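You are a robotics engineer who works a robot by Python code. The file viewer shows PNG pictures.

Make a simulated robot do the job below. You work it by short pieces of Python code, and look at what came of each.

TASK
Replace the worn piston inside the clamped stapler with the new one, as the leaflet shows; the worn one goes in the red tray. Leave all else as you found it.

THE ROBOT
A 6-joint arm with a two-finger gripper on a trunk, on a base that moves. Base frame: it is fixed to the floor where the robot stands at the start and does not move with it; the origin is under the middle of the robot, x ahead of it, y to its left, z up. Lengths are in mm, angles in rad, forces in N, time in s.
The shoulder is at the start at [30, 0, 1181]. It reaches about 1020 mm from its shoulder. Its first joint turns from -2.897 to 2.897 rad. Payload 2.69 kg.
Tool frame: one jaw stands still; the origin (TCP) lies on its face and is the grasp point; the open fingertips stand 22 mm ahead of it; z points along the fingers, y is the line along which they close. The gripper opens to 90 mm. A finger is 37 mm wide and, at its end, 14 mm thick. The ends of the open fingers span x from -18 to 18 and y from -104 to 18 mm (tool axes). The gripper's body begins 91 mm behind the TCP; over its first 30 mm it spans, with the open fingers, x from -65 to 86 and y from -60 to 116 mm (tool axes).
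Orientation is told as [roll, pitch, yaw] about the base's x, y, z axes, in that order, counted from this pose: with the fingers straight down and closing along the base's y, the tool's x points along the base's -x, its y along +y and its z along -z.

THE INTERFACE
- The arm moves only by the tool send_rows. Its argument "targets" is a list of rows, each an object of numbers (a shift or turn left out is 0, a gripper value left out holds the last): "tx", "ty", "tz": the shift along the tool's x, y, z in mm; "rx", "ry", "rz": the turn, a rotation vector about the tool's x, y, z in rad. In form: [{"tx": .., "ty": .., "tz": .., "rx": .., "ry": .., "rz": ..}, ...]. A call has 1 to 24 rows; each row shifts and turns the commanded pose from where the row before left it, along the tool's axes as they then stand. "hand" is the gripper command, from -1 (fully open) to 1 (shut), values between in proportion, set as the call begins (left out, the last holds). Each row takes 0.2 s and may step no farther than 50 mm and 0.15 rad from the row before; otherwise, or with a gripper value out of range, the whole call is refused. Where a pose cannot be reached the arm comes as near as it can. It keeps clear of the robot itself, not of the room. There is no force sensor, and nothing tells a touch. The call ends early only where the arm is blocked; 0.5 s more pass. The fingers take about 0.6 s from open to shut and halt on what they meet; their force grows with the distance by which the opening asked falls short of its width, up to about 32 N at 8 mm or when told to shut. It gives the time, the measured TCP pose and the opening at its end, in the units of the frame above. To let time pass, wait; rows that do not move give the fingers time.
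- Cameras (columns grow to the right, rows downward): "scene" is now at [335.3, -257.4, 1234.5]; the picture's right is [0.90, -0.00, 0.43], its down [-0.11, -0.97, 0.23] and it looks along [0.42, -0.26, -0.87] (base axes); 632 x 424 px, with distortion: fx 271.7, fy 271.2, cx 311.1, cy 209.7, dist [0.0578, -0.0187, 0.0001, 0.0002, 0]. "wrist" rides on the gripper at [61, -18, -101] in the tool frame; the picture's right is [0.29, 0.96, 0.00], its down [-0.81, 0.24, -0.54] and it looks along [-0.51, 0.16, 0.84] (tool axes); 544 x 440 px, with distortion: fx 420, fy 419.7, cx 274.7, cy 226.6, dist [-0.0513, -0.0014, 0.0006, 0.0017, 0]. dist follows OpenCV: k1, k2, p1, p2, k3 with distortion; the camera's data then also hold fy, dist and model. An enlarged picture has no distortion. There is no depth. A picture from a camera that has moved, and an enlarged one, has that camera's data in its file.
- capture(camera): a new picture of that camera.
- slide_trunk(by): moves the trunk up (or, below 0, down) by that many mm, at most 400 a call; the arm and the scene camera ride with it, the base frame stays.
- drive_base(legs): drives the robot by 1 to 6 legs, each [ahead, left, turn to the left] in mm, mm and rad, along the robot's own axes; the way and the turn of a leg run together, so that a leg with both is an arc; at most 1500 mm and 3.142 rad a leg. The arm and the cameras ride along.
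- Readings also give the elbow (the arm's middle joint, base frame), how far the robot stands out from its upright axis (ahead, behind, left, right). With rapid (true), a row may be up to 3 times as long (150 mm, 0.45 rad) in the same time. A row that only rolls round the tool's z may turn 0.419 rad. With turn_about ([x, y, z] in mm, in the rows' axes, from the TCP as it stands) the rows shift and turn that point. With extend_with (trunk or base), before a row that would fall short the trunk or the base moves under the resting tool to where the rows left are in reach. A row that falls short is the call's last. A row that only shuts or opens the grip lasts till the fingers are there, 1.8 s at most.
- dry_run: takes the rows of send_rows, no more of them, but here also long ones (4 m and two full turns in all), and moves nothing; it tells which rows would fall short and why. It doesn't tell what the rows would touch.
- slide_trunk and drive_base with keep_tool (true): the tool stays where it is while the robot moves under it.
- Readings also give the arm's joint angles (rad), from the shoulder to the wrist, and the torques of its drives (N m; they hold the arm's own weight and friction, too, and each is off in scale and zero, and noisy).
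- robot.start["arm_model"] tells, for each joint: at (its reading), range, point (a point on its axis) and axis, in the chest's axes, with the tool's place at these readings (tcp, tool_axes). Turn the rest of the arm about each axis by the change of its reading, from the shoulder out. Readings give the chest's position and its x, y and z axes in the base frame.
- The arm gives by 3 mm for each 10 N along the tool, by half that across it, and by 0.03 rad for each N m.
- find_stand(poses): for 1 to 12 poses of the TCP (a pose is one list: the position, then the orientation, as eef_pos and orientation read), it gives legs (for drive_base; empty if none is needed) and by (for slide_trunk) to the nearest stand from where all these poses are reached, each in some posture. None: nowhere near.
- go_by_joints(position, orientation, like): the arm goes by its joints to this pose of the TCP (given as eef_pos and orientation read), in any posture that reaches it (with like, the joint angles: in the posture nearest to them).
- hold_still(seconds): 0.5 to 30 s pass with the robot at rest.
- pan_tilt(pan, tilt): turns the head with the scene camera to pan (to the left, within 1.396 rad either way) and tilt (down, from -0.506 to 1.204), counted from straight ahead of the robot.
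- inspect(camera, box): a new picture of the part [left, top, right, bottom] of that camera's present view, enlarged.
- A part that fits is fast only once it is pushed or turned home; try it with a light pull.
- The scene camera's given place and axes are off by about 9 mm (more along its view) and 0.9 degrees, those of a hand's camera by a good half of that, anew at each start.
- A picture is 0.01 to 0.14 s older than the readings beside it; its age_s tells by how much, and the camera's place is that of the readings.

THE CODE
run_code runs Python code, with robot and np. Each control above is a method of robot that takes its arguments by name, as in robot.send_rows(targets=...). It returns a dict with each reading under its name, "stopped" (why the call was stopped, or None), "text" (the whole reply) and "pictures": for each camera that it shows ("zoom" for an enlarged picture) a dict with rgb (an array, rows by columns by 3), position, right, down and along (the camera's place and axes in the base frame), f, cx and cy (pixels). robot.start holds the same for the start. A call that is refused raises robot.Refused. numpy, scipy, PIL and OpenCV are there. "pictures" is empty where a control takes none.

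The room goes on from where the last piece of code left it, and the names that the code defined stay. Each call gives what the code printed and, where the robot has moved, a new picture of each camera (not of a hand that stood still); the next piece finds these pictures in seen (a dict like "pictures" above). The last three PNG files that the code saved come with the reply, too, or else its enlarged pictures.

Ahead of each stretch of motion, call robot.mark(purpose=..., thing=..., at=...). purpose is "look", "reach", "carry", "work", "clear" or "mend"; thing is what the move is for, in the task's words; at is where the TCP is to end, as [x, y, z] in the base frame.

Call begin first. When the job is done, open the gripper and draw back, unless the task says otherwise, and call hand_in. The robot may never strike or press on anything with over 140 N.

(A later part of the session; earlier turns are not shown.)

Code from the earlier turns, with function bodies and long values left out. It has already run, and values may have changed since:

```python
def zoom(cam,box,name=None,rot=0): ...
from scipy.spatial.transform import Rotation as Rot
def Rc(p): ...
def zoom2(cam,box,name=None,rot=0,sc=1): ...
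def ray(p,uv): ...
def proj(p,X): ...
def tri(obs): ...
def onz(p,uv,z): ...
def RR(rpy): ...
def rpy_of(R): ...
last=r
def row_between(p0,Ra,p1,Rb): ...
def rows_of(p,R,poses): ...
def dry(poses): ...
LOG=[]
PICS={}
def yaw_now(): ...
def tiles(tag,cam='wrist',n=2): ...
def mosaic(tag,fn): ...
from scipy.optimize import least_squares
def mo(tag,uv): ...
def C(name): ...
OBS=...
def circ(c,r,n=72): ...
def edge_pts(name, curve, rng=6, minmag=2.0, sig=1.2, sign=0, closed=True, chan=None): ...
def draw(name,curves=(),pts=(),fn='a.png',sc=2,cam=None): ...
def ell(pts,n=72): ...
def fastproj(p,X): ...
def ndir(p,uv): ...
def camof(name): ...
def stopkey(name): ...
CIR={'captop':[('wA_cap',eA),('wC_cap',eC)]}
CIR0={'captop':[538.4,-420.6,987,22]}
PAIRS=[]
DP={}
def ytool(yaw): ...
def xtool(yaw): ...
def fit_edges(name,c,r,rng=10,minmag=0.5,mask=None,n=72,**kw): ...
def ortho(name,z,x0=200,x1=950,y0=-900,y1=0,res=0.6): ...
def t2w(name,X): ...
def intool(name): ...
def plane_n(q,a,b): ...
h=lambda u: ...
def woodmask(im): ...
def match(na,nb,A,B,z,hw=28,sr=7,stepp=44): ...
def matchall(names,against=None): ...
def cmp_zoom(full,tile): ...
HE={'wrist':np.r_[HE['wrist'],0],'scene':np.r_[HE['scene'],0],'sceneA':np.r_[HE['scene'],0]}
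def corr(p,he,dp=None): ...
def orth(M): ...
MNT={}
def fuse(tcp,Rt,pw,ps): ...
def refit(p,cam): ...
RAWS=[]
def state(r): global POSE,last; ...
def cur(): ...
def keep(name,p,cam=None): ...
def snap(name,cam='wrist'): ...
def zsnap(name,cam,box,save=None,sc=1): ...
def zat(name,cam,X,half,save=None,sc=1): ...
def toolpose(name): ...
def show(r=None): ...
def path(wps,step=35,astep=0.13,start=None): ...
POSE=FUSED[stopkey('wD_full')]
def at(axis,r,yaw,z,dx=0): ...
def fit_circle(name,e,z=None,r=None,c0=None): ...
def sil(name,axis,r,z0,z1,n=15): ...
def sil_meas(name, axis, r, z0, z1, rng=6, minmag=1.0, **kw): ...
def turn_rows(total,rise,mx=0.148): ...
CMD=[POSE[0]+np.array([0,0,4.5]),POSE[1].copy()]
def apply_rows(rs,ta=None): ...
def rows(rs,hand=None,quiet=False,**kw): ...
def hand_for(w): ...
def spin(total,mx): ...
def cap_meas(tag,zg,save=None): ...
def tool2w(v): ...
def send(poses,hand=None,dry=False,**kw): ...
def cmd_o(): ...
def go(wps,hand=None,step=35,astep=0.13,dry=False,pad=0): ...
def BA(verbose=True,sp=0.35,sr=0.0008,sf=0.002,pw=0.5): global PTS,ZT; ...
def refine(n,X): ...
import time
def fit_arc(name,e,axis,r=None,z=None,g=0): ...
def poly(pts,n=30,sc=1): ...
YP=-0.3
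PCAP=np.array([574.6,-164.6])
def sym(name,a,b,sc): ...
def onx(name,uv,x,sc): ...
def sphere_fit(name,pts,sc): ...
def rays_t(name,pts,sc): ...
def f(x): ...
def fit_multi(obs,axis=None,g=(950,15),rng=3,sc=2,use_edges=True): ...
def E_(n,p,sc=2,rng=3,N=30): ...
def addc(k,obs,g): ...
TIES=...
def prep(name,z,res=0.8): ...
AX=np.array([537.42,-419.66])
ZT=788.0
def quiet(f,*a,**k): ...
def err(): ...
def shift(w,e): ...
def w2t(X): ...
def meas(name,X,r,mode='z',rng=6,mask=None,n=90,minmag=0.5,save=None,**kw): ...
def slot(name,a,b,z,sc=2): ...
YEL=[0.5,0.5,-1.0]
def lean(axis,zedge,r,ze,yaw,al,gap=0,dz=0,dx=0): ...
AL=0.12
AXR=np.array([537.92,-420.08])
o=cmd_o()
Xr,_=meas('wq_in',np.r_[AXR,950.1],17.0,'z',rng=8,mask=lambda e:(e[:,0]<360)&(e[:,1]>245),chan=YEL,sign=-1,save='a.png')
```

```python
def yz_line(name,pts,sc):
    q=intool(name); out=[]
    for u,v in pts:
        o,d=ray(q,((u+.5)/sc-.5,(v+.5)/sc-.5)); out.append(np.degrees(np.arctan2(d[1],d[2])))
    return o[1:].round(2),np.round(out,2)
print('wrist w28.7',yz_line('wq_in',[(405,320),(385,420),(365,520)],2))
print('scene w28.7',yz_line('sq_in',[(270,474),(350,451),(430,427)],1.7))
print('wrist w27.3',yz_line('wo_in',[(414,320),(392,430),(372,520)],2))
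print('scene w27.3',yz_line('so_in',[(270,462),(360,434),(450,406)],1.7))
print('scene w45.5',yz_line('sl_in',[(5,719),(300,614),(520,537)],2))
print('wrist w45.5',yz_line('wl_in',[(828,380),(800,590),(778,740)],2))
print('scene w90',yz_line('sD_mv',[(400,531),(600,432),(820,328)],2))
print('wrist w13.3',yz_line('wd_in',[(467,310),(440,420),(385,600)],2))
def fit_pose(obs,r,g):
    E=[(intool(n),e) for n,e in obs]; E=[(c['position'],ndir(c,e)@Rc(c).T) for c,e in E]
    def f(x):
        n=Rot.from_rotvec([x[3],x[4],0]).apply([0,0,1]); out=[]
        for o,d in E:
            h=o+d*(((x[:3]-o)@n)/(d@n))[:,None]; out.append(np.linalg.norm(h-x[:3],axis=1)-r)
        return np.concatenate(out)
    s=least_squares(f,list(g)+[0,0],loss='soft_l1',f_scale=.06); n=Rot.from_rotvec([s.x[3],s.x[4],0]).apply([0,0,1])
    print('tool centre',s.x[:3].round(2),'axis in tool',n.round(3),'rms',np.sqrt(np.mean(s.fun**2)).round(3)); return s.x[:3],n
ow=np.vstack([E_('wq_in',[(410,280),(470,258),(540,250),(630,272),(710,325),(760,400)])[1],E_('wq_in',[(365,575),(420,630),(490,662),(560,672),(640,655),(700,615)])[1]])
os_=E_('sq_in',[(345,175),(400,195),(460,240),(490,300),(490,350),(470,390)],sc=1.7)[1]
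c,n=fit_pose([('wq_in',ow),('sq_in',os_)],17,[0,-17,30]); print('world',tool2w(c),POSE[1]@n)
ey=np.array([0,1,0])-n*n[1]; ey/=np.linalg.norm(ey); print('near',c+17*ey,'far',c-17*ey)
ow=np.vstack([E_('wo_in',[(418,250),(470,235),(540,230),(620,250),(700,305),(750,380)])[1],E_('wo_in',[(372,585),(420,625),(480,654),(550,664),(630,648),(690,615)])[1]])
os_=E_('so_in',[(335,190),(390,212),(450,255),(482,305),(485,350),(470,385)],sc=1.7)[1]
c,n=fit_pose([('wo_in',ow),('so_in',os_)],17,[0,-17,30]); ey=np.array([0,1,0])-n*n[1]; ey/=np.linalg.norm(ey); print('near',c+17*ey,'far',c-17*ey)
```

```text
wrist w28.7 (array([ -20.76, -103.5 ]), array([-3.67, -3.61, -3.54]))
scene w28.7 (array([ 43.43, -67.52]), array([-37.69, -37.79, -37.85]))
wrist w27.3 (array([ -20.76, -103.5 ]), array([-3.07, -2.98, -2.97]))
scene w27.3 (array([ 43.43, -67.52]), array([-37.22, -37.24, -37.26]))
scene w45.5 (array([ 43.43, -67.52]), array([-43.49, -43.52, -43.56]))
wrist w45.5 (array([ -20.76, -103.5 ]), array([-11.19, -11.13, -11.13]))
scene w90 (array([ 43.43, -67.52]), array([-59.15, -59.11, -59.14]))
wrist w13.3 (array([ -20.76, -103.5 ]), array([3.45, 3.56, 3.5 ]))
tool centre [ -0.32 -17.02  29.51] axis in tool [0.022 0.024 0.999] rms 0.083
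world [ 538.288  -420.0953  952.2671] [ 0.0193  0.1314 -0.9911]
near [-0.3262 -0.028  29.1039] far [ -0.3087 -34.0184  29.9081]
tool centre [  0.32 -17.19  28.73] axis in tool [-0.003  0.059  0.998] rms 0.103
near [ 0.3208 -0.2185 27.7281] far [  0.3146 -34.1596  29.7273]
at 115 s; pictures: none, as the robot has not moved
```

```python
from scipy.spatial.transform import Slerp
def Rh(psi,al=0):
    z=np.array([np.cos(psi),np.sin(psi),0]); up=np.array([0,0,1.]); y=np.cross(z,up)
    return np.c_[up*np.cos(al)-y*np.sin(al),y*np.cos(al)+up*np.sin(al),z]
def pathM(wps,step=35,astep=0.13,start=None):
    p,R=(CMD[0],CMD[1]) if start is None else start; out=[]
    for w in wps:
        q=np.array(w[0],float); Q=w[1] if np.shape(w[1])==(3,3) else RR(w[1]); st=w[2] if len(w)>2 else step
        rv=Rot.from_matrix(Q@R.T).as_rotvec(); n=int(max(1,np.ceil(np.linalg.norm(q-p)/st),np.ceil(np.linalg.norm(rv)/astep)))
        for i in range(1,n+1): out.append((p+(q-p)*i/n,Rot.from_rotvec(rv*i/n).as_matrix()@R))
        p,R=q,Q
    return out
def goM(wps,hand=None,step=35,astep=0.13,dry=False,pad=0):
    P=pathM(wps,step,astep); P+=[P[-1]]*pad; return send(P,hand,dry)
AM=robot.start['arm_model']
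def fk(q,links=False):
    T=np.eye(4); pts=[]
    for j in range(7):
        a=np.array(AM['axis'][j]); p=np.array(AM['point'][j]); pts.append(T[:3,:3]@p+T[:3,3])
        if not a.any(): continue
        D=np.eye(4); D[:3,:3]=Rot.from_rotvec(a/np.linalg.norm(a)*(q[j]-AM['at'][j])).as_matrix(); D[:3,3]=p-D[:3,:3]@p; T=T@D
    c=np.array(last['chest position']); A=np.array(last['chest axes']).T
    t=c+A@(T[:3,:3]@np.array(AM['tcp'])+T[:3,3]); R=A@T[:3,:3]@np.array(AM['tool_axes']).T
    return (t,R,[c+A@p for p in pts]) if links else (t,R)
def ik_path(P,q=None,every=1):
    q=np.array(last['joint angles'] if q is None else q,float); idx=[0,1,3,4,5,6]
    for k,(p,R) in enumerate(P):
        def f(x):
            qq=q.copy(); qq[idx]=x; t,Q=fk(qq); return np.r_[t-p,300*Rot.from_matrix(Q@R.T).as_rotvec()]
        s=least_squares(f,q[idx]); q[idx]=s.x
        if k%every==0 or k==len(P)-1: L=fk(q,True)[2]; print(k,p.round(0),q[idx].round(2),'res',round(np.linalg.norm(s.fun),1),'wrist',L[5].round(0))
    return q
PSI=np.radians(-92); ALH=0.045; RH=Rh(PSI,ALH); YH=Rh(PSI)[:,1]
def side(axis,ztop,r,xe,zr,gap=0,dz=0,R=None):
    R=RH if R is None else R; y=np.cross(R[:,2],[0,0,1.]); y/=np.linalg.norm(y)
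    e=np.r_[axis[:2],ztop+dz]+(r+gap)*y; return (e-R@np.array([xe,0,zr]),R)
W=[(CMD[0]+[0,0,8],CMD[1]),(CMD[0]+[0,0,45],CMD[1]),(side(AXR,950.1,17,-11,-2,gap=4,dz=50)[0]+[0,5,0],RH),side(AXR,950.1,17,-11,-2,gap=4,dz=22)]
P=pathM(W,astep=0.14); q=ik_path(P,every=2)
goM(W,astep=0.14,dry=True)
q=ik_path(pathM([side(AXR,950.1,17,-11,-2),side(AXR,950.1,17,-11,-2,dz=30),side(PCAP,851.5,17,-11,-2,dz=110),side(PCAP,851.5,17,-11,-2)],step=70,start=P[-1]),q)
```

```text
0 [ 542. -406.  986.] [ 0.71  0.88  1.32  0.13  0.99 -0.48] res 0.0 wrist [ 534. -433. 1222.]
2 [ 542. -406. 1023.] [ 0.71  0.83  1.31  0.13  1.06 -0.47] res 0.0 wrist [ 534. -433. 1259.]
4 [ 539. -407. 1021.] [ 0.64  0.86  1.25 -0.11  1.13 -0.45] res 0.0 wrist [ 573. -401. 1257.]
6 [ 537. -408. 1020.] [ 0.56  0.89  1.24 -0.34  1.19 -0.45] res 0.0 wrist [ 604. -363. 1244.]
8 [ 534. -409. 1018.] [ 0.5   0.91  1.26 -0.56  1.22 -0.46] res 0.0 wrist [ 625. -323. 1220.]
10 [ 531. -411. 1017.] [ 0.44  0.93  1.31 -0.79  1.25 -0.45] res 0.0 wrist [ 635. -282. 1188.]
12 [ 528. -412. 1016.] [ 0.39  0.95  1.4  -1.02  1.27 -0.44] res 0.0 wrist [ 631. -245. 1151.]
14 [ 525. -413. 1014.] [ 0.35  0.97  1.5  -1.25  1.3  -0.41] res 0.0 wrist [ 614. -214. 1109.]
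16 [ 522. -414. 1013.] [ 0.33  0.99  1.61 -1.49  1.35 -0.38] res 0.0 wrist [ 586. -192. 1067.]
18 [ 519. -416. 1012.] [ 0.33  1.02  1.72 -1.74  1.42 -0.36] res 0.0 wrist [ 548. -180. 1029.]
20 [ 517. -421.  983.] [ 0.35  1.1   1.74 -1.88  1.48 -0.33] res 0.0 wrist [ 526. -184.  983.]
21 every row is in reach
0 [ 521. -422.  961.] [ 0.35  1.15  1.7  -1.87  1.48 -0.32] res 0.0 wrist [ 530. -184.  961.]
1 [ 521. -422.  991.] [ 0.35  1.09  1.74 -1.87  1.47 -0.35] res 0.0 wrist [ 530. -184.  991.]
2 [ 531. -358.  986.] [ 0.23  1.09  1.76 -1.76  1.52 -0.33] res 0.0 wrist [ 539. -120.  986.]
3 [ 540. -294.  982.] [ 0.11  1.1   1.76 -1.64  1.55 -0.32] res 0.0 wrist [548. -56. 982.]
4 [ 549. -230.  977.] [-0.02  1.11  1.74 -1.52  1.59 -0.34] res 0.0 wrist [557.   8. 977.]
5 [ 558. -166.  972.] [-0.14  1.14  1.68 -1.41  1.62 -0.36] res 0.0 wrist [566.  72. 972.]
6 [ 558. -166.  917.] [-0.14  1.26  1.6  -1.41  1.62 -0.32] res 0.0 wrist [566.  72. 917.]
7 [ 558. -166.  862.] [-0.13  1.39  1.49 -1.41  1.61 -0.3 ] res 0.0 wrist [566.  72. 862.]
at 115 s; pictures: scene, wrist
```

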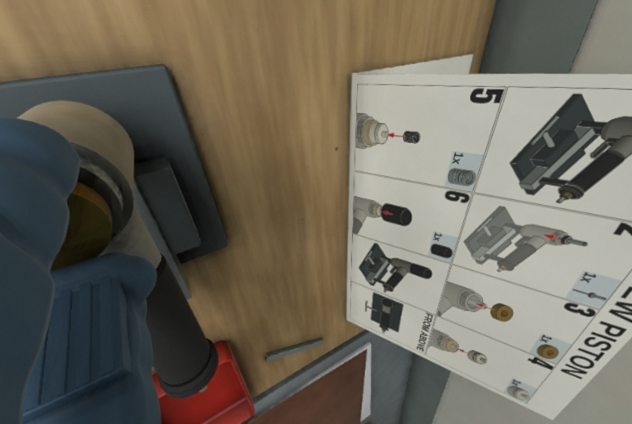

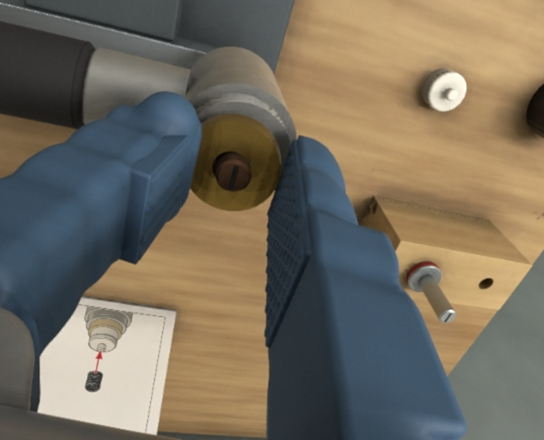

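```python
def show(r=None):
    r=r or last
    print('t',r['time'],'pos',POSE[0].round(2),'z',POSE[1][:,2].round(4),'y',POSE[1][:,1].round(4),'w',r['gripper_width'],'stopped',r['stopped']); print('  q',r['joint angles'],'tau',r['joint torques'])
robot.mark(purpose='mend',thing='ring',at=side(AXR,950.1,17,-11,-2)[0].round(1).tolist())
p,R=CMD[0].copy(),CMD[1].copy()
r=goM([(p+[0,0,4],R),(p+[0,0,5],R),(p+[0,0,7]+2*ytool(YP),R),(p+[0,0,45]+2*ytool(YP),R,20)],hand=hand_for(47))
zat('wr_in','wrist',np.r_[AX,950],85,'a.png',1.5)
r=goM([(side(AXR,950.1,17,-11,-2,gap=4,dz=50)[0]+[0,5,0],RH),side(AXR,950.1,17,-11,-2,gap=4,dz=22)+(15,)],astep=0.14)
snap('ws_full'); snap('ss_full','scene'); zat('ws_in','wrist',np.r_[AX,950],120,'b.png',2)
print(w2t(np.r_[AXR,950.1]))
```

```text
t 116.4 pos [ 541.88 -404.06 1022.78] z [ 0.0353  0.1109 -0.9932] y [0.2966 0.9479 0.1164] w 46.8 stopped None
  q [0.707, 0.813, 0.0, 1.33, 0.126, 1.044, -0.469] tau [0.3, -28.52, 0.64, -10.54, 0.19, 0.19, -0.18]
  actual-cmd [-1.13 -0.44  0.28] [-0.0033  0.0004 -0.0033]
t 120.6 pos [ 517.02 -422.28  983.71] z [-0.0358 -0.9994  0.0019] y [-0.9982  0.0358  0.0479] w 46.8 stopped None
  q [0.356, 1.093, 0.0, 1.754, -1.878, 1.482, -0.325] tau [-0.27, -27.95, 0.56, -5.24, -0.52, 1.57, -0.09]
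  actual-cmd [-0.34 -0.92  0.62] [-0.0018  0.003  -0.0009]
[-32.57 -22.4   -3.01]
at 121 s; pictures: scene, wrist, a.png, b.png
```

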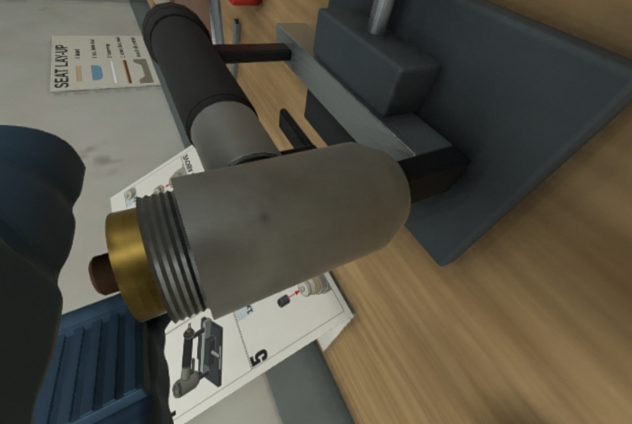

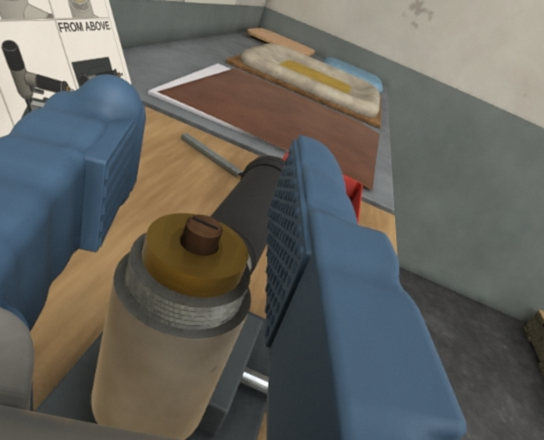

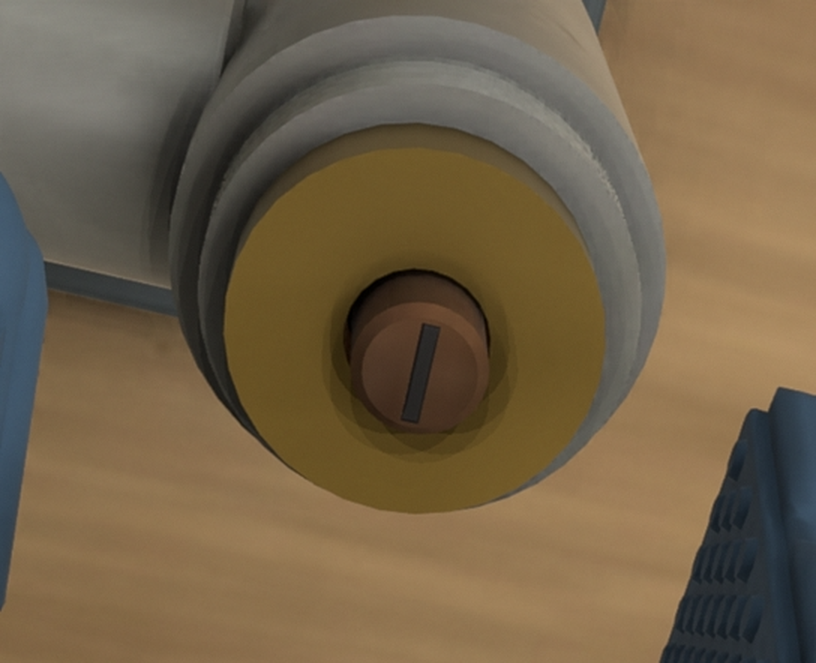

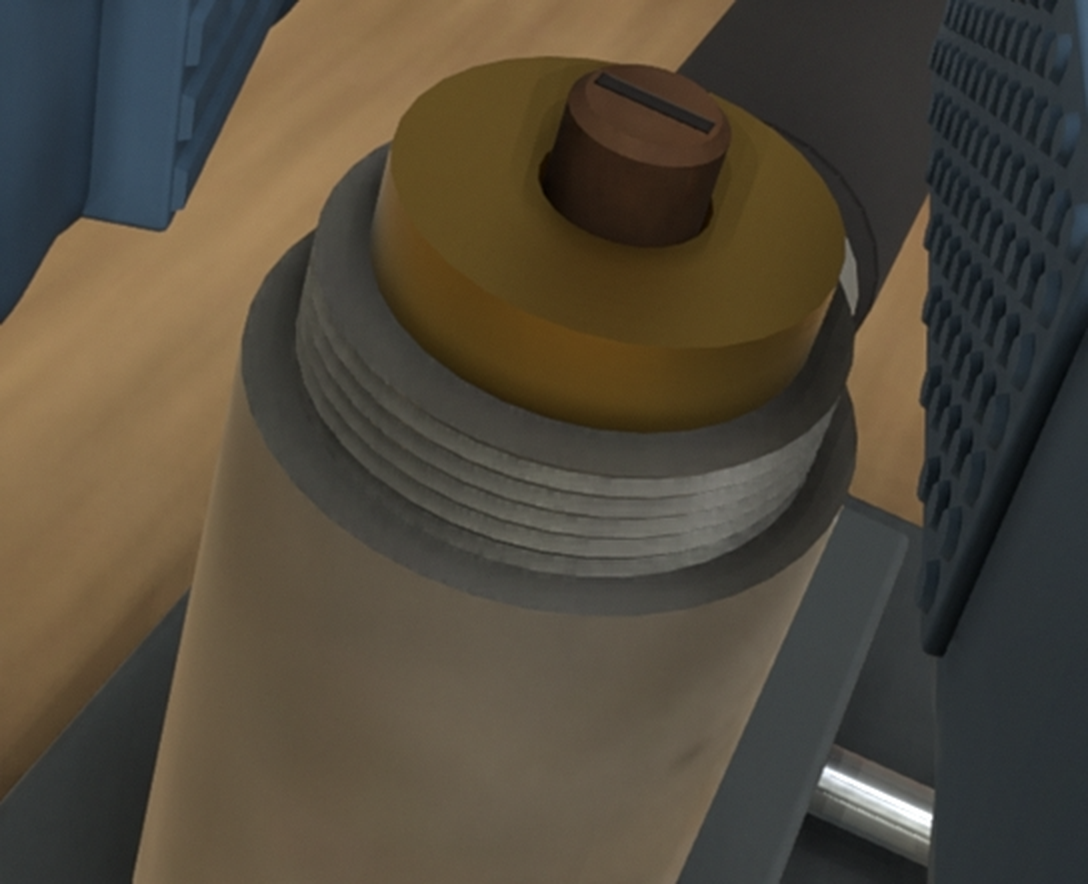

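```python
zat('ss_in','scene',np.r_[AX,945],95,'a.png',2)
eW=np.vstack([E_('ws_in',[(600,60),(540,57),(460,72),(405,115),(390,165),(420,230),(490,292),(580,333),(690,347),(780,325),(835,275),(843,230),(815,175),(760,120)],N=60)[1]])
fit_circle('ws_in',eW,r=17.0,c0=[*AXR,950.1]); fit_circle('ws_in',eW,z=950.1,c0=[*AXR,17])
print(fit_multi([('ws_in',[(320,300),(370,365),(450,425),(550,462),(660,477),(760,460),(820,420)])],g=(942,20.5)))
draw('ws_in',[fastproj(C('ws_in'),circ([*AXR,z],r,100)) for z,r in[(950.1,17),(942.05,20.5),(958.16,4.95),(932.4,24)]],pts=eW,fn='b.png')
draw('ss_in',[fastproj(C('ss_in'),circ([*AXR,z],r,100)) for z,r in[(950.1,17),(942.05,20.5),(958.16,4.95),(932.4,24)]],fn='c.png')
```

```text
ws_in centre [ 536.95 -433.22  962.6 ] r 17.0 rms 0.054 n 57 tool [-20.13 -21.3   10.18]
ws_in centre [ 535.8  -450.74  950.1 ] r 19.62 rms 0.063 n 57 tool [-32.67 -21.38  27.71]
(array([1043.66,   15.21,  544.51, -304.37]), np.float64(0.0))
at 121 s; pictures: a.png, b.png, c.png
```

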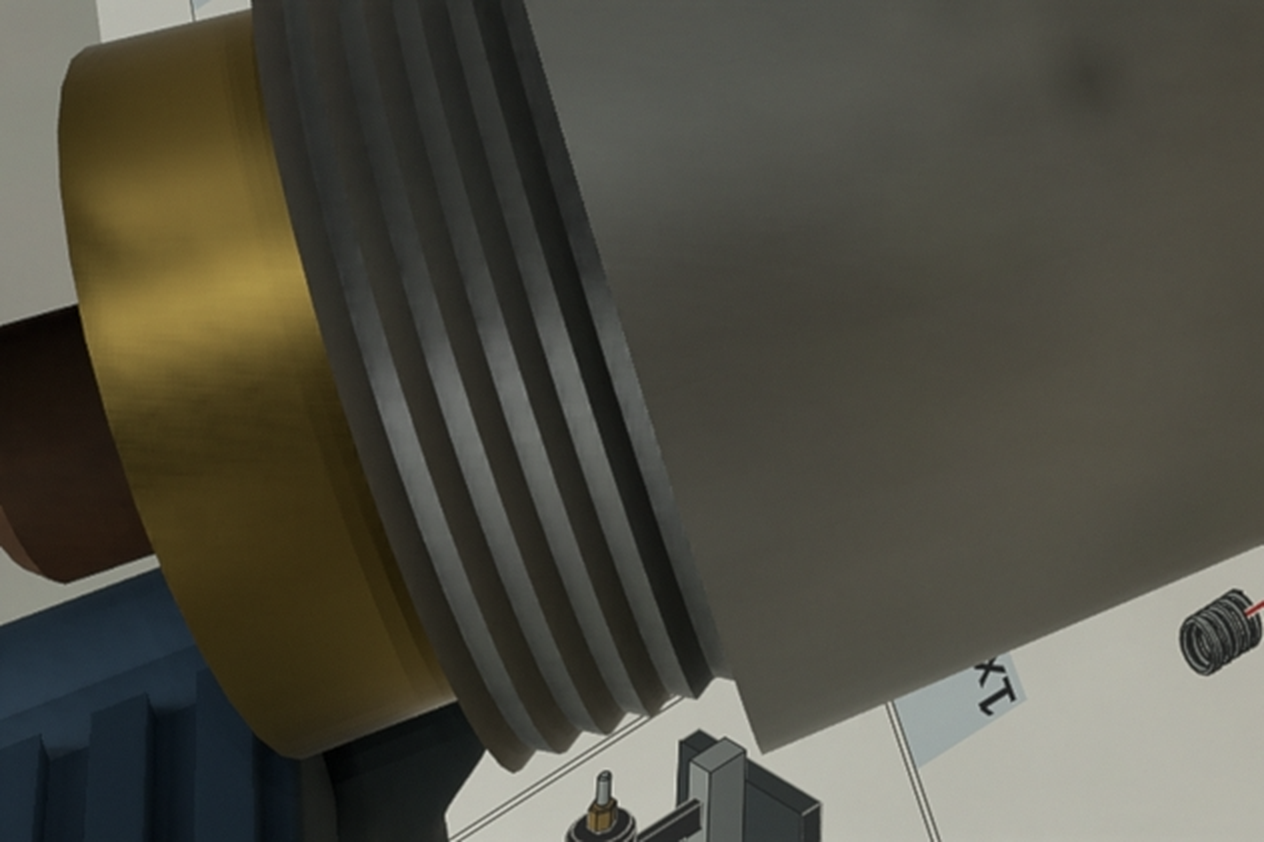

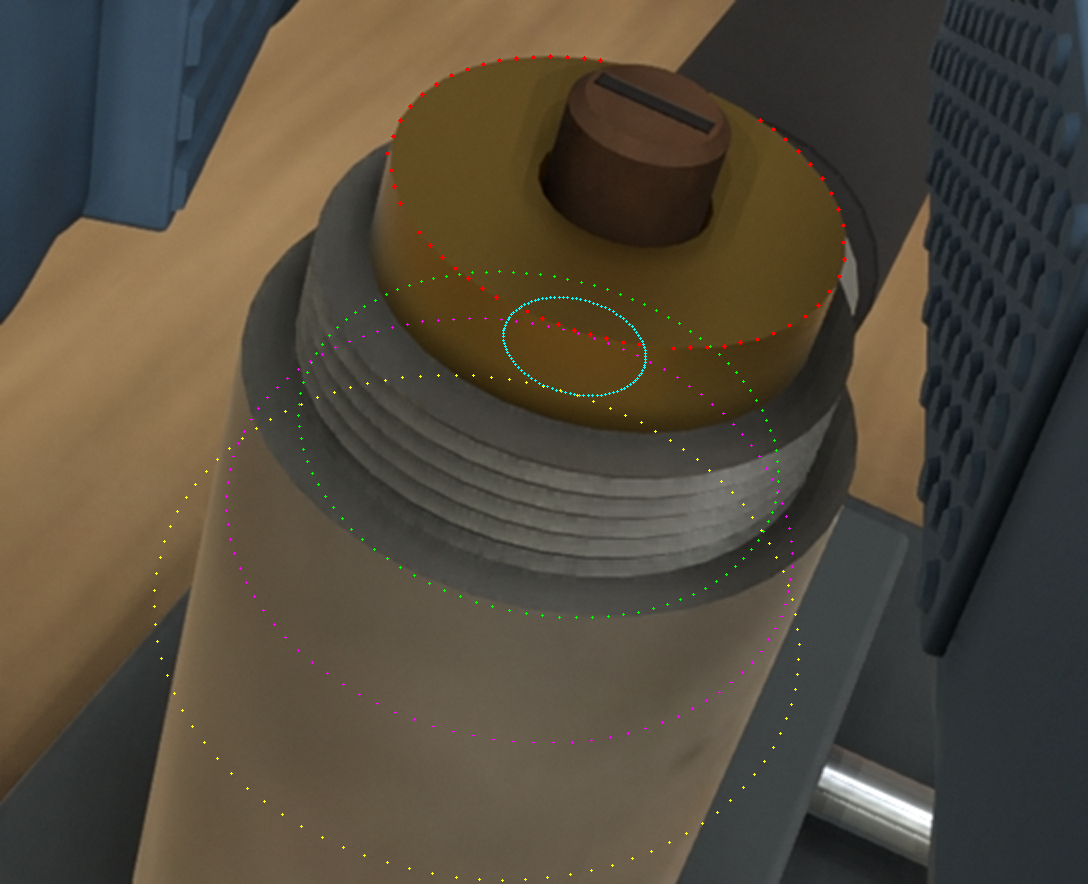

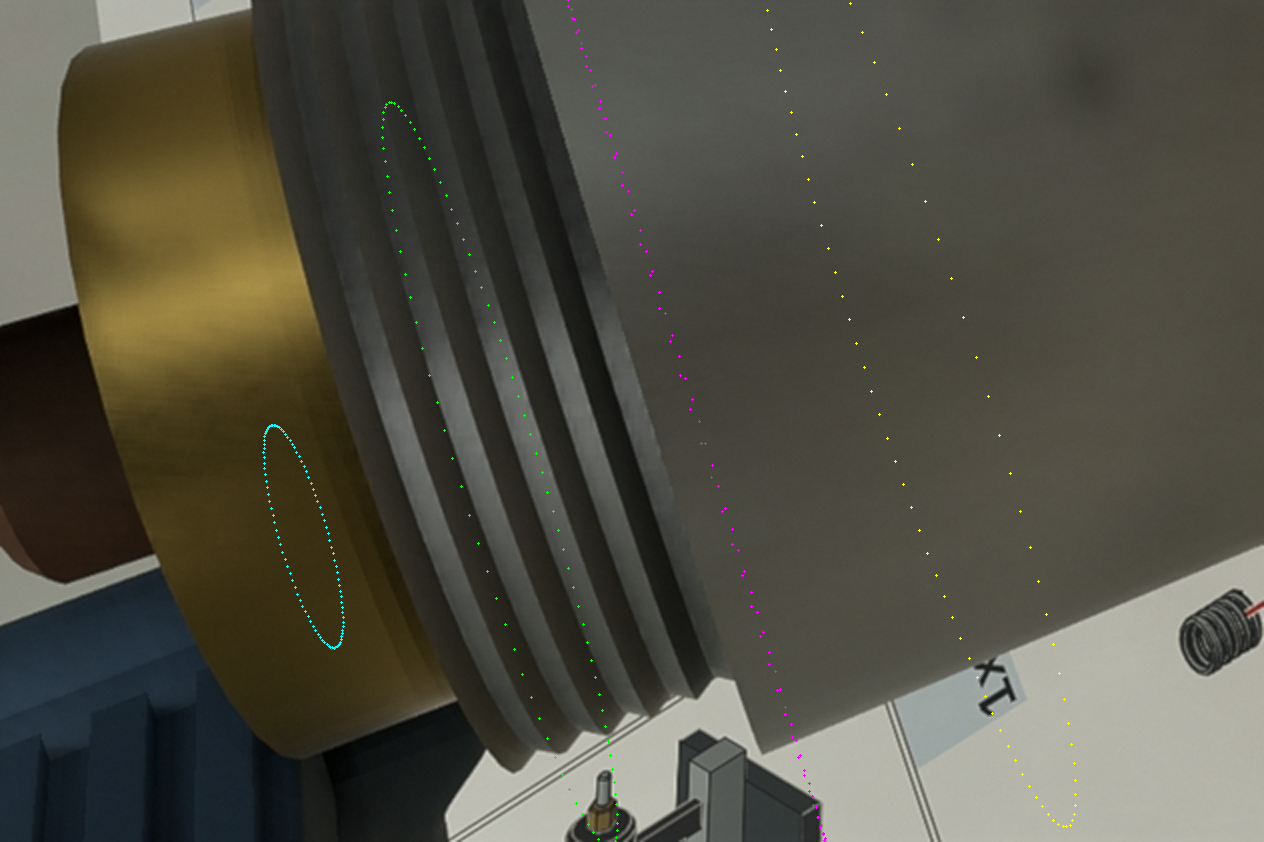

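```python
DZ=12.8
HE['wrist'][:3]+=MNT['wrist'][1].T@np.array([0,0,-DZ]); HE['scene'][:3]+=MNT['scene'][1].T@np.array([0,0,-DZ])
HE['sceneA'][:3]+=Rc(PICS['S0']).T@np.array([0,0,DZ])
for k in CIR0: CIR0[k][2]+=DZ
ZT+=DZ
src=open('/dev/null').read()
import types
_BAold=BA
def BA(verbose=False,sp=0.35,sr=0.0008,sf=0.002,pw=0.35):
    global ZT,PTS
    names=set()
    for o in OBS.values(): names|={n for n,_ in o}
    for o in CIR.values(): names|={n for n,_ in o}
    for a in PAIRS: names|={a[0],a[2]}
    names=sorted(names); stops=sorted({stopkey(n) for n in names})
    pk=list(OBS); ck=list(CIR); hk=list(HE); nh=7*len(hk)
    x0=np.r_[np.concatenate([HE[k] for k in hk]),ZT,np.concatenate([DP.get(k,np.zeros(6)) for k in stops]),np.concatenate([tri([(C(n),uv) for n,uv in OBS[k]])[0] for k in pk]),np.concatenate([CIR0[k] for k in ck])].astype(float)
    io=nh+1; ip=io+6*len(stops); ic=ip+3*len(pk)
    def nd(n,e): return ndir(corr(PICS[n],np.zeros(7)),e)
    ND={k:[nd(n,e) for n,e in CIR[k]] for k in ck}
    NP=[(nd(a[0],a[1]),nd(a[2],a[3])) for a in PAIRS]
    si={n:stops.index(stopkey(n)) for n in names}; hi={n:7*hk.index(camof(n)) for n in names}
    def hit(c,d,z):
        v=(d*[1,1,c['fs']])@c['R'].T; return c['position'][:2]+v[:,:2]*((z-c['position'][2])/v[:,2])[:,None]
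    rob=lambda r:np.sign(r)*np.sqrt(2*2.25*(np.sqrt(1+r*r/2.25)-1))
    cache={}
    def res(x,parts=False):
        cams={}
        for n in names:
            i=si[n]; he=x[hi[n]:hi[n]+7]; dp=x[io+6*i:io+6*i+6]; key=he.tobytes()+dp.tobytes()
            if cache.get(n,(None,))[0]!=key:
                c=corr(PICS[n],he,dp); c['fs']=1+he[6]; c['R']=Rc(c); cache[n]=(key,c)
            cams[n]=cache[n][1]
        pr=[x[:3]/10,x[3:6]/0.006,[x[6]/sf],x[7:10]/10,x[10:13]/0.01,[x[13]/sf]]
        for j in range(2,len(hk)): pr.append((x[7*j:7*j+7]-x[7:14])/np.array([5,5,5,.01,.01,.01,1e-4]))
        for a,b,sg in TIES:
            i,j=ck.index(a),ck.index(b); pr.append((x[ic+4*i:ic+4*i+4]-x[ic+4*j:ic+4*j+4])/np.array(sg))
        out={'prior':np.r_[np.concatenate(pr),(x[nh]-800)/20,(x[io:ip].reshape(-1,6)/np.array([sp]*3+[sr]*3)).ravel()]}
        for j,k in enumerate(pk):
            out[k]=rob(np.concatenate([(fastproj(cams[n],x[ip+3*j:ip+3*j+3])[0]-uv)/(1.0 if 'dist' not in PICS[n] else 0.7) for n,uv in OBS[k]]))
        for j,k in enumerate(ck):
            c=x[ic+4*j:ic+4*j+4]
            for (n,e),d in zip(CIR[k],ND[k]):
                cm=cams[n]; h=hit(cm,d,c[2])-c[:2]; L=np.linalg.norm(h,axis=1)
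                # first-order image distance to the circle
                v=(d*[1,1,cm['fs']])@cm['R'].T; u=h/L[:,None]; t=(c[2]-cm['position'][2])/v[:,2]
                g=np.c_[u,-(u*v[:,:2]).sum(1)/v[:,2]]*t[:,None]@cm['R'][:,:2]
                out[k+n]=rob((L-c[3])/np.linalg.norm(g,axis=1)*PICS[n]['f']/0.8)/np.sqrt(len(e)/12)
        for j,(a,(da,db)) in enumerate(zip(PAIRS,NP)):
            dd=hit(cams[a[0]],da,x[nh])-hit(cams[a[2]],db,x[nh]); out['%s-%s'%(a[0],a[2])]=pw*rob(np.einsum('nij,nj->ni',a[4],dd).ravel())
        return out if parts else np.concatenate(list(out.values()))
    s=least_squares(res,x0,x_scale='jac',max_nfev=10); x=s.x
    sd=np.sqrt(np.diag(np.linalg.inv(s.jac.T@s.jac)))
    for j,k in enumerate(hk): HE[k]=x[7*j:7*j+7].copy(); print(k,HE[k],'+-',sd[7*j:7*j+7])
    ZT=x[nh]; print('ZT',ZT,sd[nh],'cost',s.cost,'wrist in tool',MNT['wrist'][0]+MNT['wrist'][1]@HE['wrist'][:3],'scene',MNT['scene'][0]+MNT['scene'][1]@HE['scene'][:3])
    for i,k in enumerate(stops): DP[k]=x[io+6*i:io+6*i+6].copy()
    for j,k in enumerate(ck): CIR0[k]=x[ic+4*j:ic+4*j+4].copy()
    PTS={k:x[ip+3*j:ip+3*j+3].copy() for j,k in enumerate(pk)}
    for j,k in enumerate(ck): print(k,x[ic+4*j:ic+4*j+4].round(2),sd[ic+4*j:ic+4*j+4].round(2))
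    print({k:v.round(1).tolist() for k,v in PTS.items()})
    print({k:round(float(np.sqrt(np.mean(v**2))),2) for k,v in res(x,True).items() if '-' not in k})
    print('last stop',DP[stopkey('ws_in')])
# drop the early ring/neck arcs that were poorly picked, add the better ones
for k in ['ringbot','ringtop']: del CIR[k]
TIES[:]=[t for t in TIES if 'ringbot' not in t[:2]]
CIR['necktop']=[E_('wm_in',[(265,340),(320,220),(420,140),(540,113),(660,135),(770,210),(840,320)]),E_('sl_in',[(192,350),(240,235),(360,130),(520,68),(680,52),(830,80),(940,150),(995,250)]),E_('ws_in',[(320,300),(370,365),(450,425),(550,462),(660,477),(760,460),(820,420)])]; CIR0['necktop'][3]=20.5
addc('stemtop',[E_('wm_stem',[(352,470),(375,390),(440,338),(520,320),(600,345),(670,400),(703,480)]),E_('sl_in',[(542,525),(570,490),(630,463),(690,458),(735,475)]),E_('ws_in',[(582,92),(595,118),(630,140),(675,148),(710,140)])],[*AXR,971,4.95])
addc('ring2',[('ws_in',eW),('wr_in',fit_edges('wr_in',np.r_[AXR,962.9],17,rng=8,chan=YEL,sign=-1,mask=lambda e:e[:,1]>170)),E_('ss_in',[(62,100),(62,190),(85,330),(125,470),(175,600),(230,700)],rng=3)],[*AXR,962.9,17])
CIR['shoulder']+=[E_('ws_in',[(243,350),(270,440),(350,530),(470,590),(620,614),(750,590),(830,520),(856,440)]),E_('ss_in',[(530,20),(580,190),(640,380),(700,570),(760,740)],rng=3)]
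TIES.append(('stemtop','necktop',[.15,.15,1e3,1e3]))
t0=time.time(); BA(); print(time.time()-t0)
draw('ws_in',[fastproj(C('ws_in'),circ(CIR0[k][:3],CIR0[k][3],100)) for k in['ring2','necktop','stemtop','shoulder']],fn='b.png')
draw('ss_in',[fastproj(C('ss_in'),circ(CIR0[k][:3],CIR0[k][3],100)) for k in['ring2','necktop','stemtop','shoulder']],fn='c.png')
```

```text
wrist [ -2.622    7.0091 -13.5641   0.0058   0.0066  -0.0027  -0.0021] +- [0.145  0.1782 0.3702 0.0005 0.0006 0.0008 0.0008]
scene [-1.3448  1.9314 -1.7662  0.0048 -0.0069  0.0072  0.0012] +- [0.2239 0.1942 0.328  0.0006 0.0007 0.0007 0.0008]
sceneA [-3.4901  2.5787 -1.6946  0.0049 -0.0046  0.0091  0.0012] +- [0.441  0.5555 0.6154 0.0011 0.0008 0.0009 0.0008]
ZT 800.7842023286754 0.3597235572138121 cost 337.5444855353177 wrist in tool [  61.3958  -20.9117 -116.2056] scene [-43.4742  44.1609 -80.5203]
captop [ 537.51 -419.67 1000.4    21.88] [0.1  0.1  0.3  0.04]
capL [ 537.48 -419.66 1002.04   21.88] [0.16 0.16 0.52 0.04]
capM [ 537.51 -419.6  1002.59   21.88] [0.16 0.16 0.52 0.04]
capN [ 537.53 -419.69 1003.4    21.88] [0.16 0.16 0.52 0.04]
capP [ 537.48 -419.65 1005.03   21.88] [0.16 0.16 0.52 0.04]
capQ [ 537.51 -419.77 1005.42   21.88] [0.16 0.16 0.52 0.04]
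valvebot [ 537.55 -419.62  963.07   13.98] [0.11 0.13 0.31 0.06]
valvetop [ 537.56 -419.63  977.12   12.98] [0.11 0.13 0.3  0.04]
necktop [ 537.57 -419.68  954.65   20.52] [0.11 0.13 0.3  0.07]
shoulder [ 537.54 -419.7   944.77   23.98] [0.1  0.12 0.29 0.06]
captable [ 574.07 -164.44  856.37   21.88] [0.32 0.31 0.67 0.04]
stemtop [ 537.49 -419.71  971.06    4.99] [0.12 0.14 0.29 0.03]
ring2 [ 537.5  -420.83  962.34   17.01] [0.12 0.16 0.29 0.05]
{'knot1': [379.7, -532.6, 801.3], 'knot2': [721.4, -553.9, 801.1], 'T1': [444.9, -434.9, 829.5], 'T2': [425.7, -501.8, 829.4], 'btnr': [649.1, -305.3, 866.0], 'btfr': [695.9, -318.8, 866.9], 'bbnr': [650.4, -305.8, 800.0], 'ptop': [679.7, -283.5, 913.3], 'leafin': [760.6, -493.6, 812.7], 'knot1b': [399.0, -553.7, 800.9], 'hole': [696.1, -225.8, 867.3], 'btnl': [680.9, -190.7, 867.2], 'btfl': [727.6, -204.6, 867.8]}
{'prior': 0.66, 'knot1': 0.73, 'knot2': 0.36, 'T1': 0.82, 'T2': 0.47, 'btnr': 0.18, 'btfr': 0.64, 'bbnr': 0.56, 'ptop': 0.85, 'leafin': 0.13, 'knot1b': 0.2, 'hole': 0.16, 'btnl': 0.16, 'btfl': 0.09, 'captopwA_cap': 0.34, 'captopwC_cap': 0.38, 'captopsC_cap': 0.75, 'captopwD_cap': 0.38, 'captopwE_cap': 0.37, 'capLwL_cap': 0.34, 'capMwM_cap': 0.24, 'capNwN_cap': 0.25, 'capPwP_cap': 0.27, 'capQwQ_cap': 0.26, 'valvebotsX_in2': 0.18, 'valvebotwX_in': 0.16, 'valvebotwY_in': 0.23, 'valvetopsX_in2': 0.73, 'valvetopwX_in': 0.56, 'valvetopwY_in': 0.69, 'necktopwm_in': 0.3, 'necktopsl_in': 0.47, 'necktopws_in': 0.68, 'shouldersX_in2': 0.48, 'shoulderwX_in': 1.51, 'shoulderwY_in': 0.52, 'shoulderws_in': 0.21, 'shoulderss_in': 1.05, 'captablewW_cap': 0.31, 'stemtopwm_stem': 0.36, 'stemtopsl_in': 0.28, 'stemtopws_in': 0.45, 'ring2ws_in': 0.41, 'ring2wr_in': 0.21, 'ring2ss_in': 1.96}
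last stop [-0.0009 -0.076  -0.0774  0.0002  0.0011 -0.    ]
33.70778274536133
at 121 s; pictures: b.png, c.png
```

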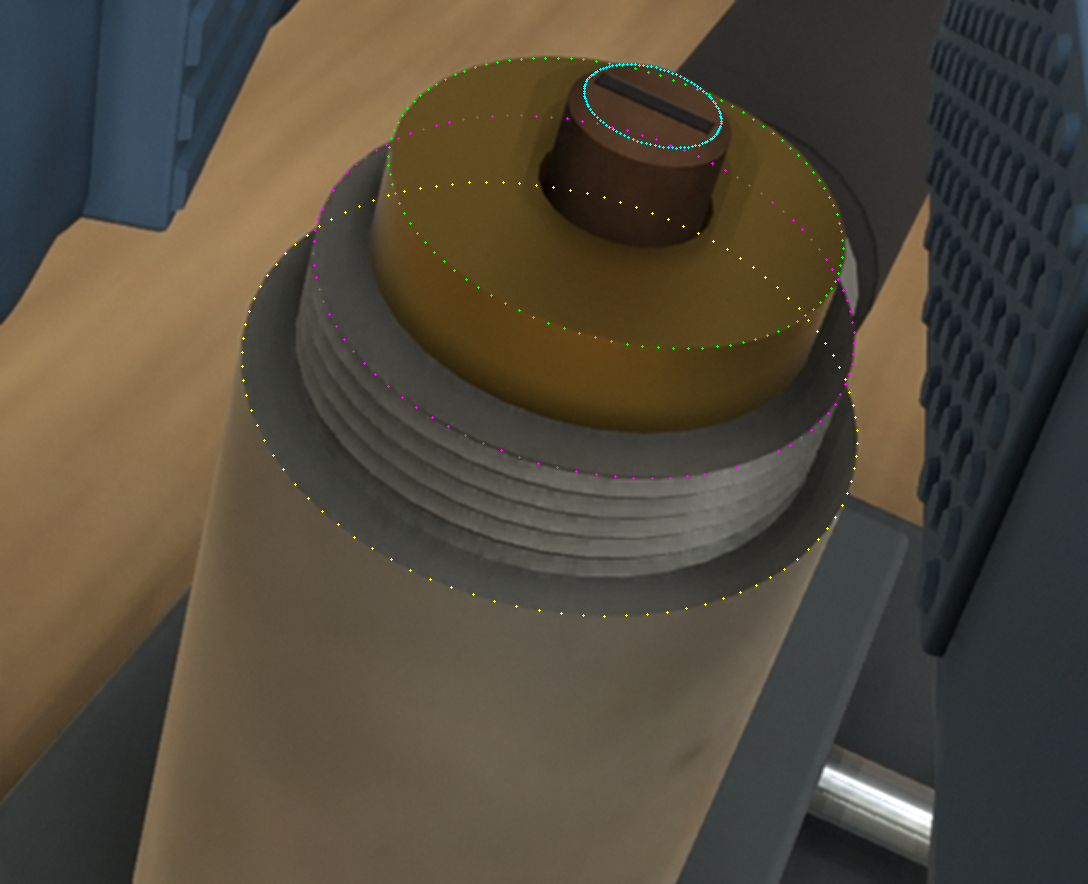

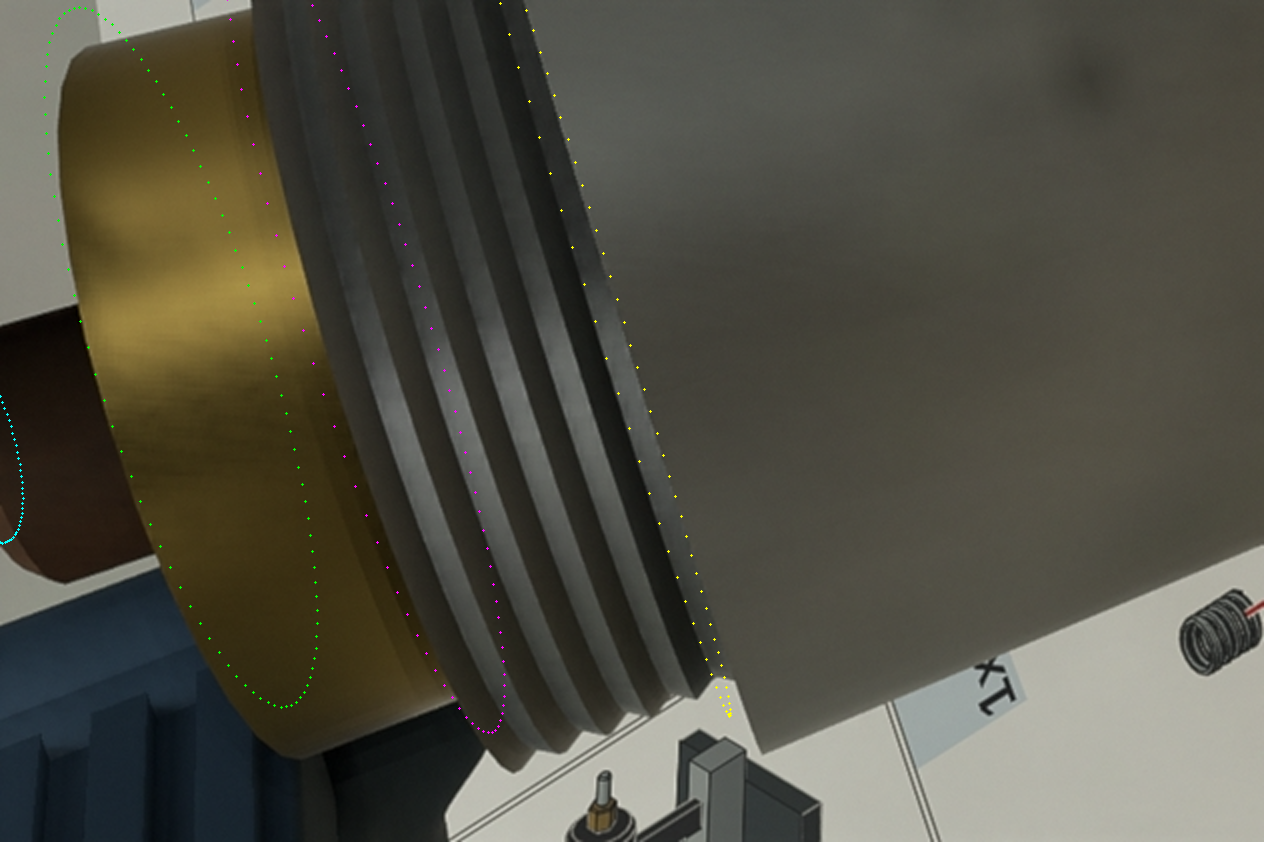

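```python
for k in (-8,-5,-3,-2,-1):
    tcp,Rt,pw,Rw,ps,Rs=RAWS[k]
    print('w',(Rt.T@(pw-tcp)).round(2),Rot.from_matrix(Rt.T@orth(Rw)@MNT['wrist'][1].T).as_rotvec().round(4),'s',(Rt.T@(ps-tcp)).round(2),Rot.from_matrix(Rt.T@orth(Rs)@MNT['scene'][1].T).as_rotvec().round(4),LOG[k]['head pan, tilt'])
V=[R for R in RAWS[:-1]]
print(np.mean([Rt.T@(pw-tcp) for tcp,Rt,pw,Rw,ps,Rs in V],0),np.mean([Rt.T@(ps-tcp) for tcp,Rt,pw,Rw,ps,Rs in V],0),np.std([Rt.T@(pw-tcp) for tcp,Rt,pw,Rw,ps,Rs in V],0))
print(np.mean([Rot.from_matrix(Rt.T@orth(Rw)@MNT['wrist'][1].T).as_rotvec() for tcp,Rt,pw,Rw,ps,Rs in V],0),np.mean([Rot.from_matrix(Rt.T@orth(Rs)@MNT['scene'][1].T).as_rotvec() for tcp,Rt,pw,Rw,ps,Rs in V],0))
```

```text
w [  60.87  -17.5  -101.54] [0.0012 0.0005 0.0007] s [-45.69  45.29 -78.53] [0.0016 0.0011 0.0008] [-0.501, 0.681]
w [  60.7   -18.07 -101.72] [0.0003 0.0017 0.001 ] s [-45.78  45.14 -78.64] [0.0002 0.0018 0.0007] [-0.501, 0.681]
w [ 59.56 -18.45 -99.35] [-0.      0.0037  0.0009] s [-46.39  43.97 -77.77] [ 0.0003  0.0026 -0.0003] [-0.501, 0.681]
w [  60.97  -18.42 -102.31] [0.0004 0.     0.0023] s [-46.2   44.82 -79.67] [0.0005 0.0007 0.0018] [-0.501, 0.681]
w [  62.38  -20.27 -100.31] [ 0.0005  0.0008 -0.0002] s [-45.25  44.15 -79.16] [-0.0007  0.0006 -0.0001] [-0.501, 0.681]
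[  60.8205  -18.2544 -101.7574] [-45.9236  44.7101 -79.1612] [0.9468 1.0139 1.0195]
[0.0009 0.0006 0.0006] [0.001  0.0006 0.0003]
at 121 s; pictures: none, as the robot has not moved
```

```python
AX=np.array([537.53,-419.69]); AXR=AX.copy()
zsnap('ss_b','scene',[70,120,370,350],None)
for n in ['ss_b','ss_full','ws_in','ws_full','sl_in','sX_in2','sl_full','sX_full']:
    o,E=sil_meas(n,AX,24,938,915,rng=14 if 'full' not in n else 8); print(n,[None if a is None else (np.median(a).round(2),a.std().round(2)) for a in o])
draw('ss_b',[fastproj(C('ss_b'),circ(CIR0[k][:3],CIR0[k][3],100)) for k in['ring2','necktop','stemtop','shoulder']]+[np.vstack(sil('ss_b',AX,24,945,880,40))],fn='a.png')
print({k:v for k,v in PICS['ss_in'].items() if k in('f','cx','cy')},{k:v for k,v in PICS['ss_b'].items() if k in('f','cx','cy')})
print(cmp_zoom('ss_full','ss_in'))
```

```text
ss_b [(np.float64(22.47), np.float64(0.05)), (np.float64(26.16), np.float64(0.1))]
ss_full [(np.float64(22.43), np.float64(0.42)), (np.float64(26.19), np.float64(0.03))]
ws_in [(np.float64(24.05), np.float64(0.01)), (np.float64(23.8), np.float64(0.34))]
ws_full [(np.float64(24.11), np.float64(0.81)), (np.float64(23.7), np.float64(0.38))]
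sl_in [(np.float64(24.05), np.float64(0.02)), (np.float64(24.39), np.float64(0.01))]
sX_in2 [(np.float64(23.85), np.float64(0.32)), (np.float64(24.49), np.float64(0.01))]
sl_full [(np.float64(24.08), np.float64(0.74)), (np.float64(24.54), np.float64(0.64))]
sX_full [(np.float64(23.89), np.float64(0.51)), (np.float64(24.68), np.float64(0.81))]
{'f': 910.2, 'cx': 701.8, 'cy': 12.2} {'f': 503.4, 'cx': 477.9, 'cy': 165.0}
[[126.   266.    -0.3    0.03]
 [176.   266.    -0.13   0.77]
 [126.   306.    -0.54  -0.1 ]
 [176.   306.    -0.46  -0.19]
 [226.   306.    -0.32  -0.18]]
at 121 s; pictures: a.png
```

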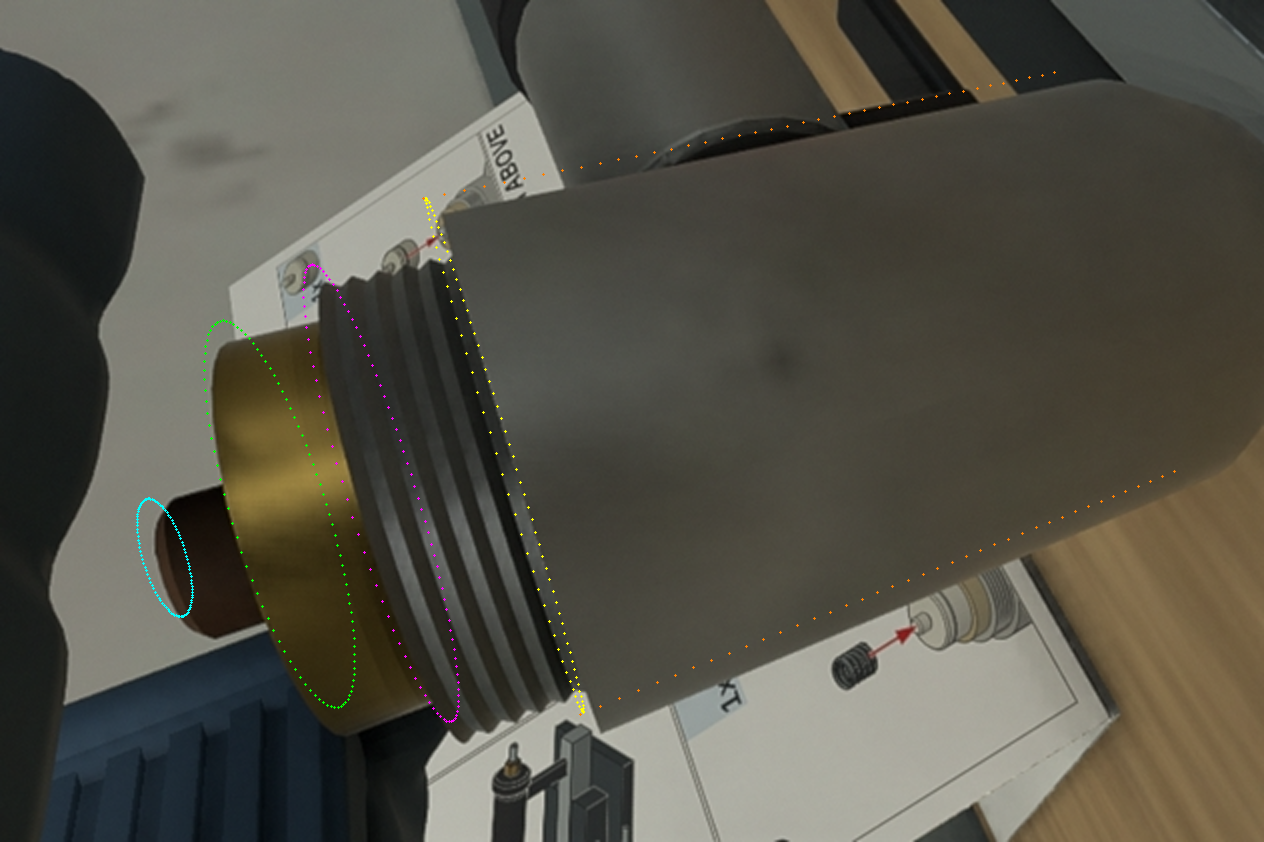

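```python
for k in ['ring2','shoulder']: CIR[k]=[o for o in CIR[k] if o[0]!='ss_in']
quiet(BA); print(HE['wrist'],MNT['wrist'][0]+MNT['wrist'][1]@HE['wrist'][:3],ZT)
for k in ['necktop','ring2','stemtop','shoulder','valvetop','captop','captable']: print(k,CIR0[k].round(2))
Xr,_=fit_circle('ws_in',eW,r=17.0,c0=[*AX,962.8])
print('fixed tip',sym('wD_pad',(483,78),(390,338),2),'back',sym('wD_pad',(540,487),(384,828),2))
print('w30 back',sym('wX_f',(181,432),(135,743),2),'w46 back',sym('ws_full',(106,163),(97,250),1))
q=intool('wD_pad'); o,v=ray(q,(252.2,30.2))
for zz in (20,21,22): print('finger corner',(o+v*(zz-o[2])/v[2]).round(1))
zsnap('ws_f','wrist',[30,70,400,370],'a.png',2)
```

```text
[ -2.487    7.0624 -13.4427   0.0059   0.0056  -0.0017  -0.0021] [  61.3294  -20.7507 -116.1318] 800.7787248016302
necktop [ 537.54 -419.7   954.63   20.5 ]
ring2 [ 537.36 -420.71  962.5    16.99]
stemtop [ 537.47 -419.73  971.01    4.98]
shoulder [ 537.56 -419.73  944.82   23.97]
valvetop [ 537.59 -419.65  977.13   12.98]
captop [ 537.48 -419.69 1000.35   21.87]
captable [ 574.37 -164.52  856.42   21.87]
ws_in centre [ 537.37 -420.59  962.67] r 17.0 rms 0.054 n 57 tool [-20.04 -21.26  -2.46]
fixed tip (array([14.7,  1. , 20.1]), array([-14.7,   0.7,  20.1])) back (array([ 14.8,   1.4, -45.1]), array([-14.8,   0.8, -45.1]))
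w30 back (array([ 13.1, -36.3, -27.9]), array([-13.1, -36.1, -27.9])) w46 back (array([ 13. , -46.4, -26.6]), array([-13. , -46.5, -26.6]))
finger corner [16.9  2.4 20. ]
finger corner [16.6  2.5 21. ]
finger corner [16.3  2.7 22. ]
at 121 s; pictures: a.png
```

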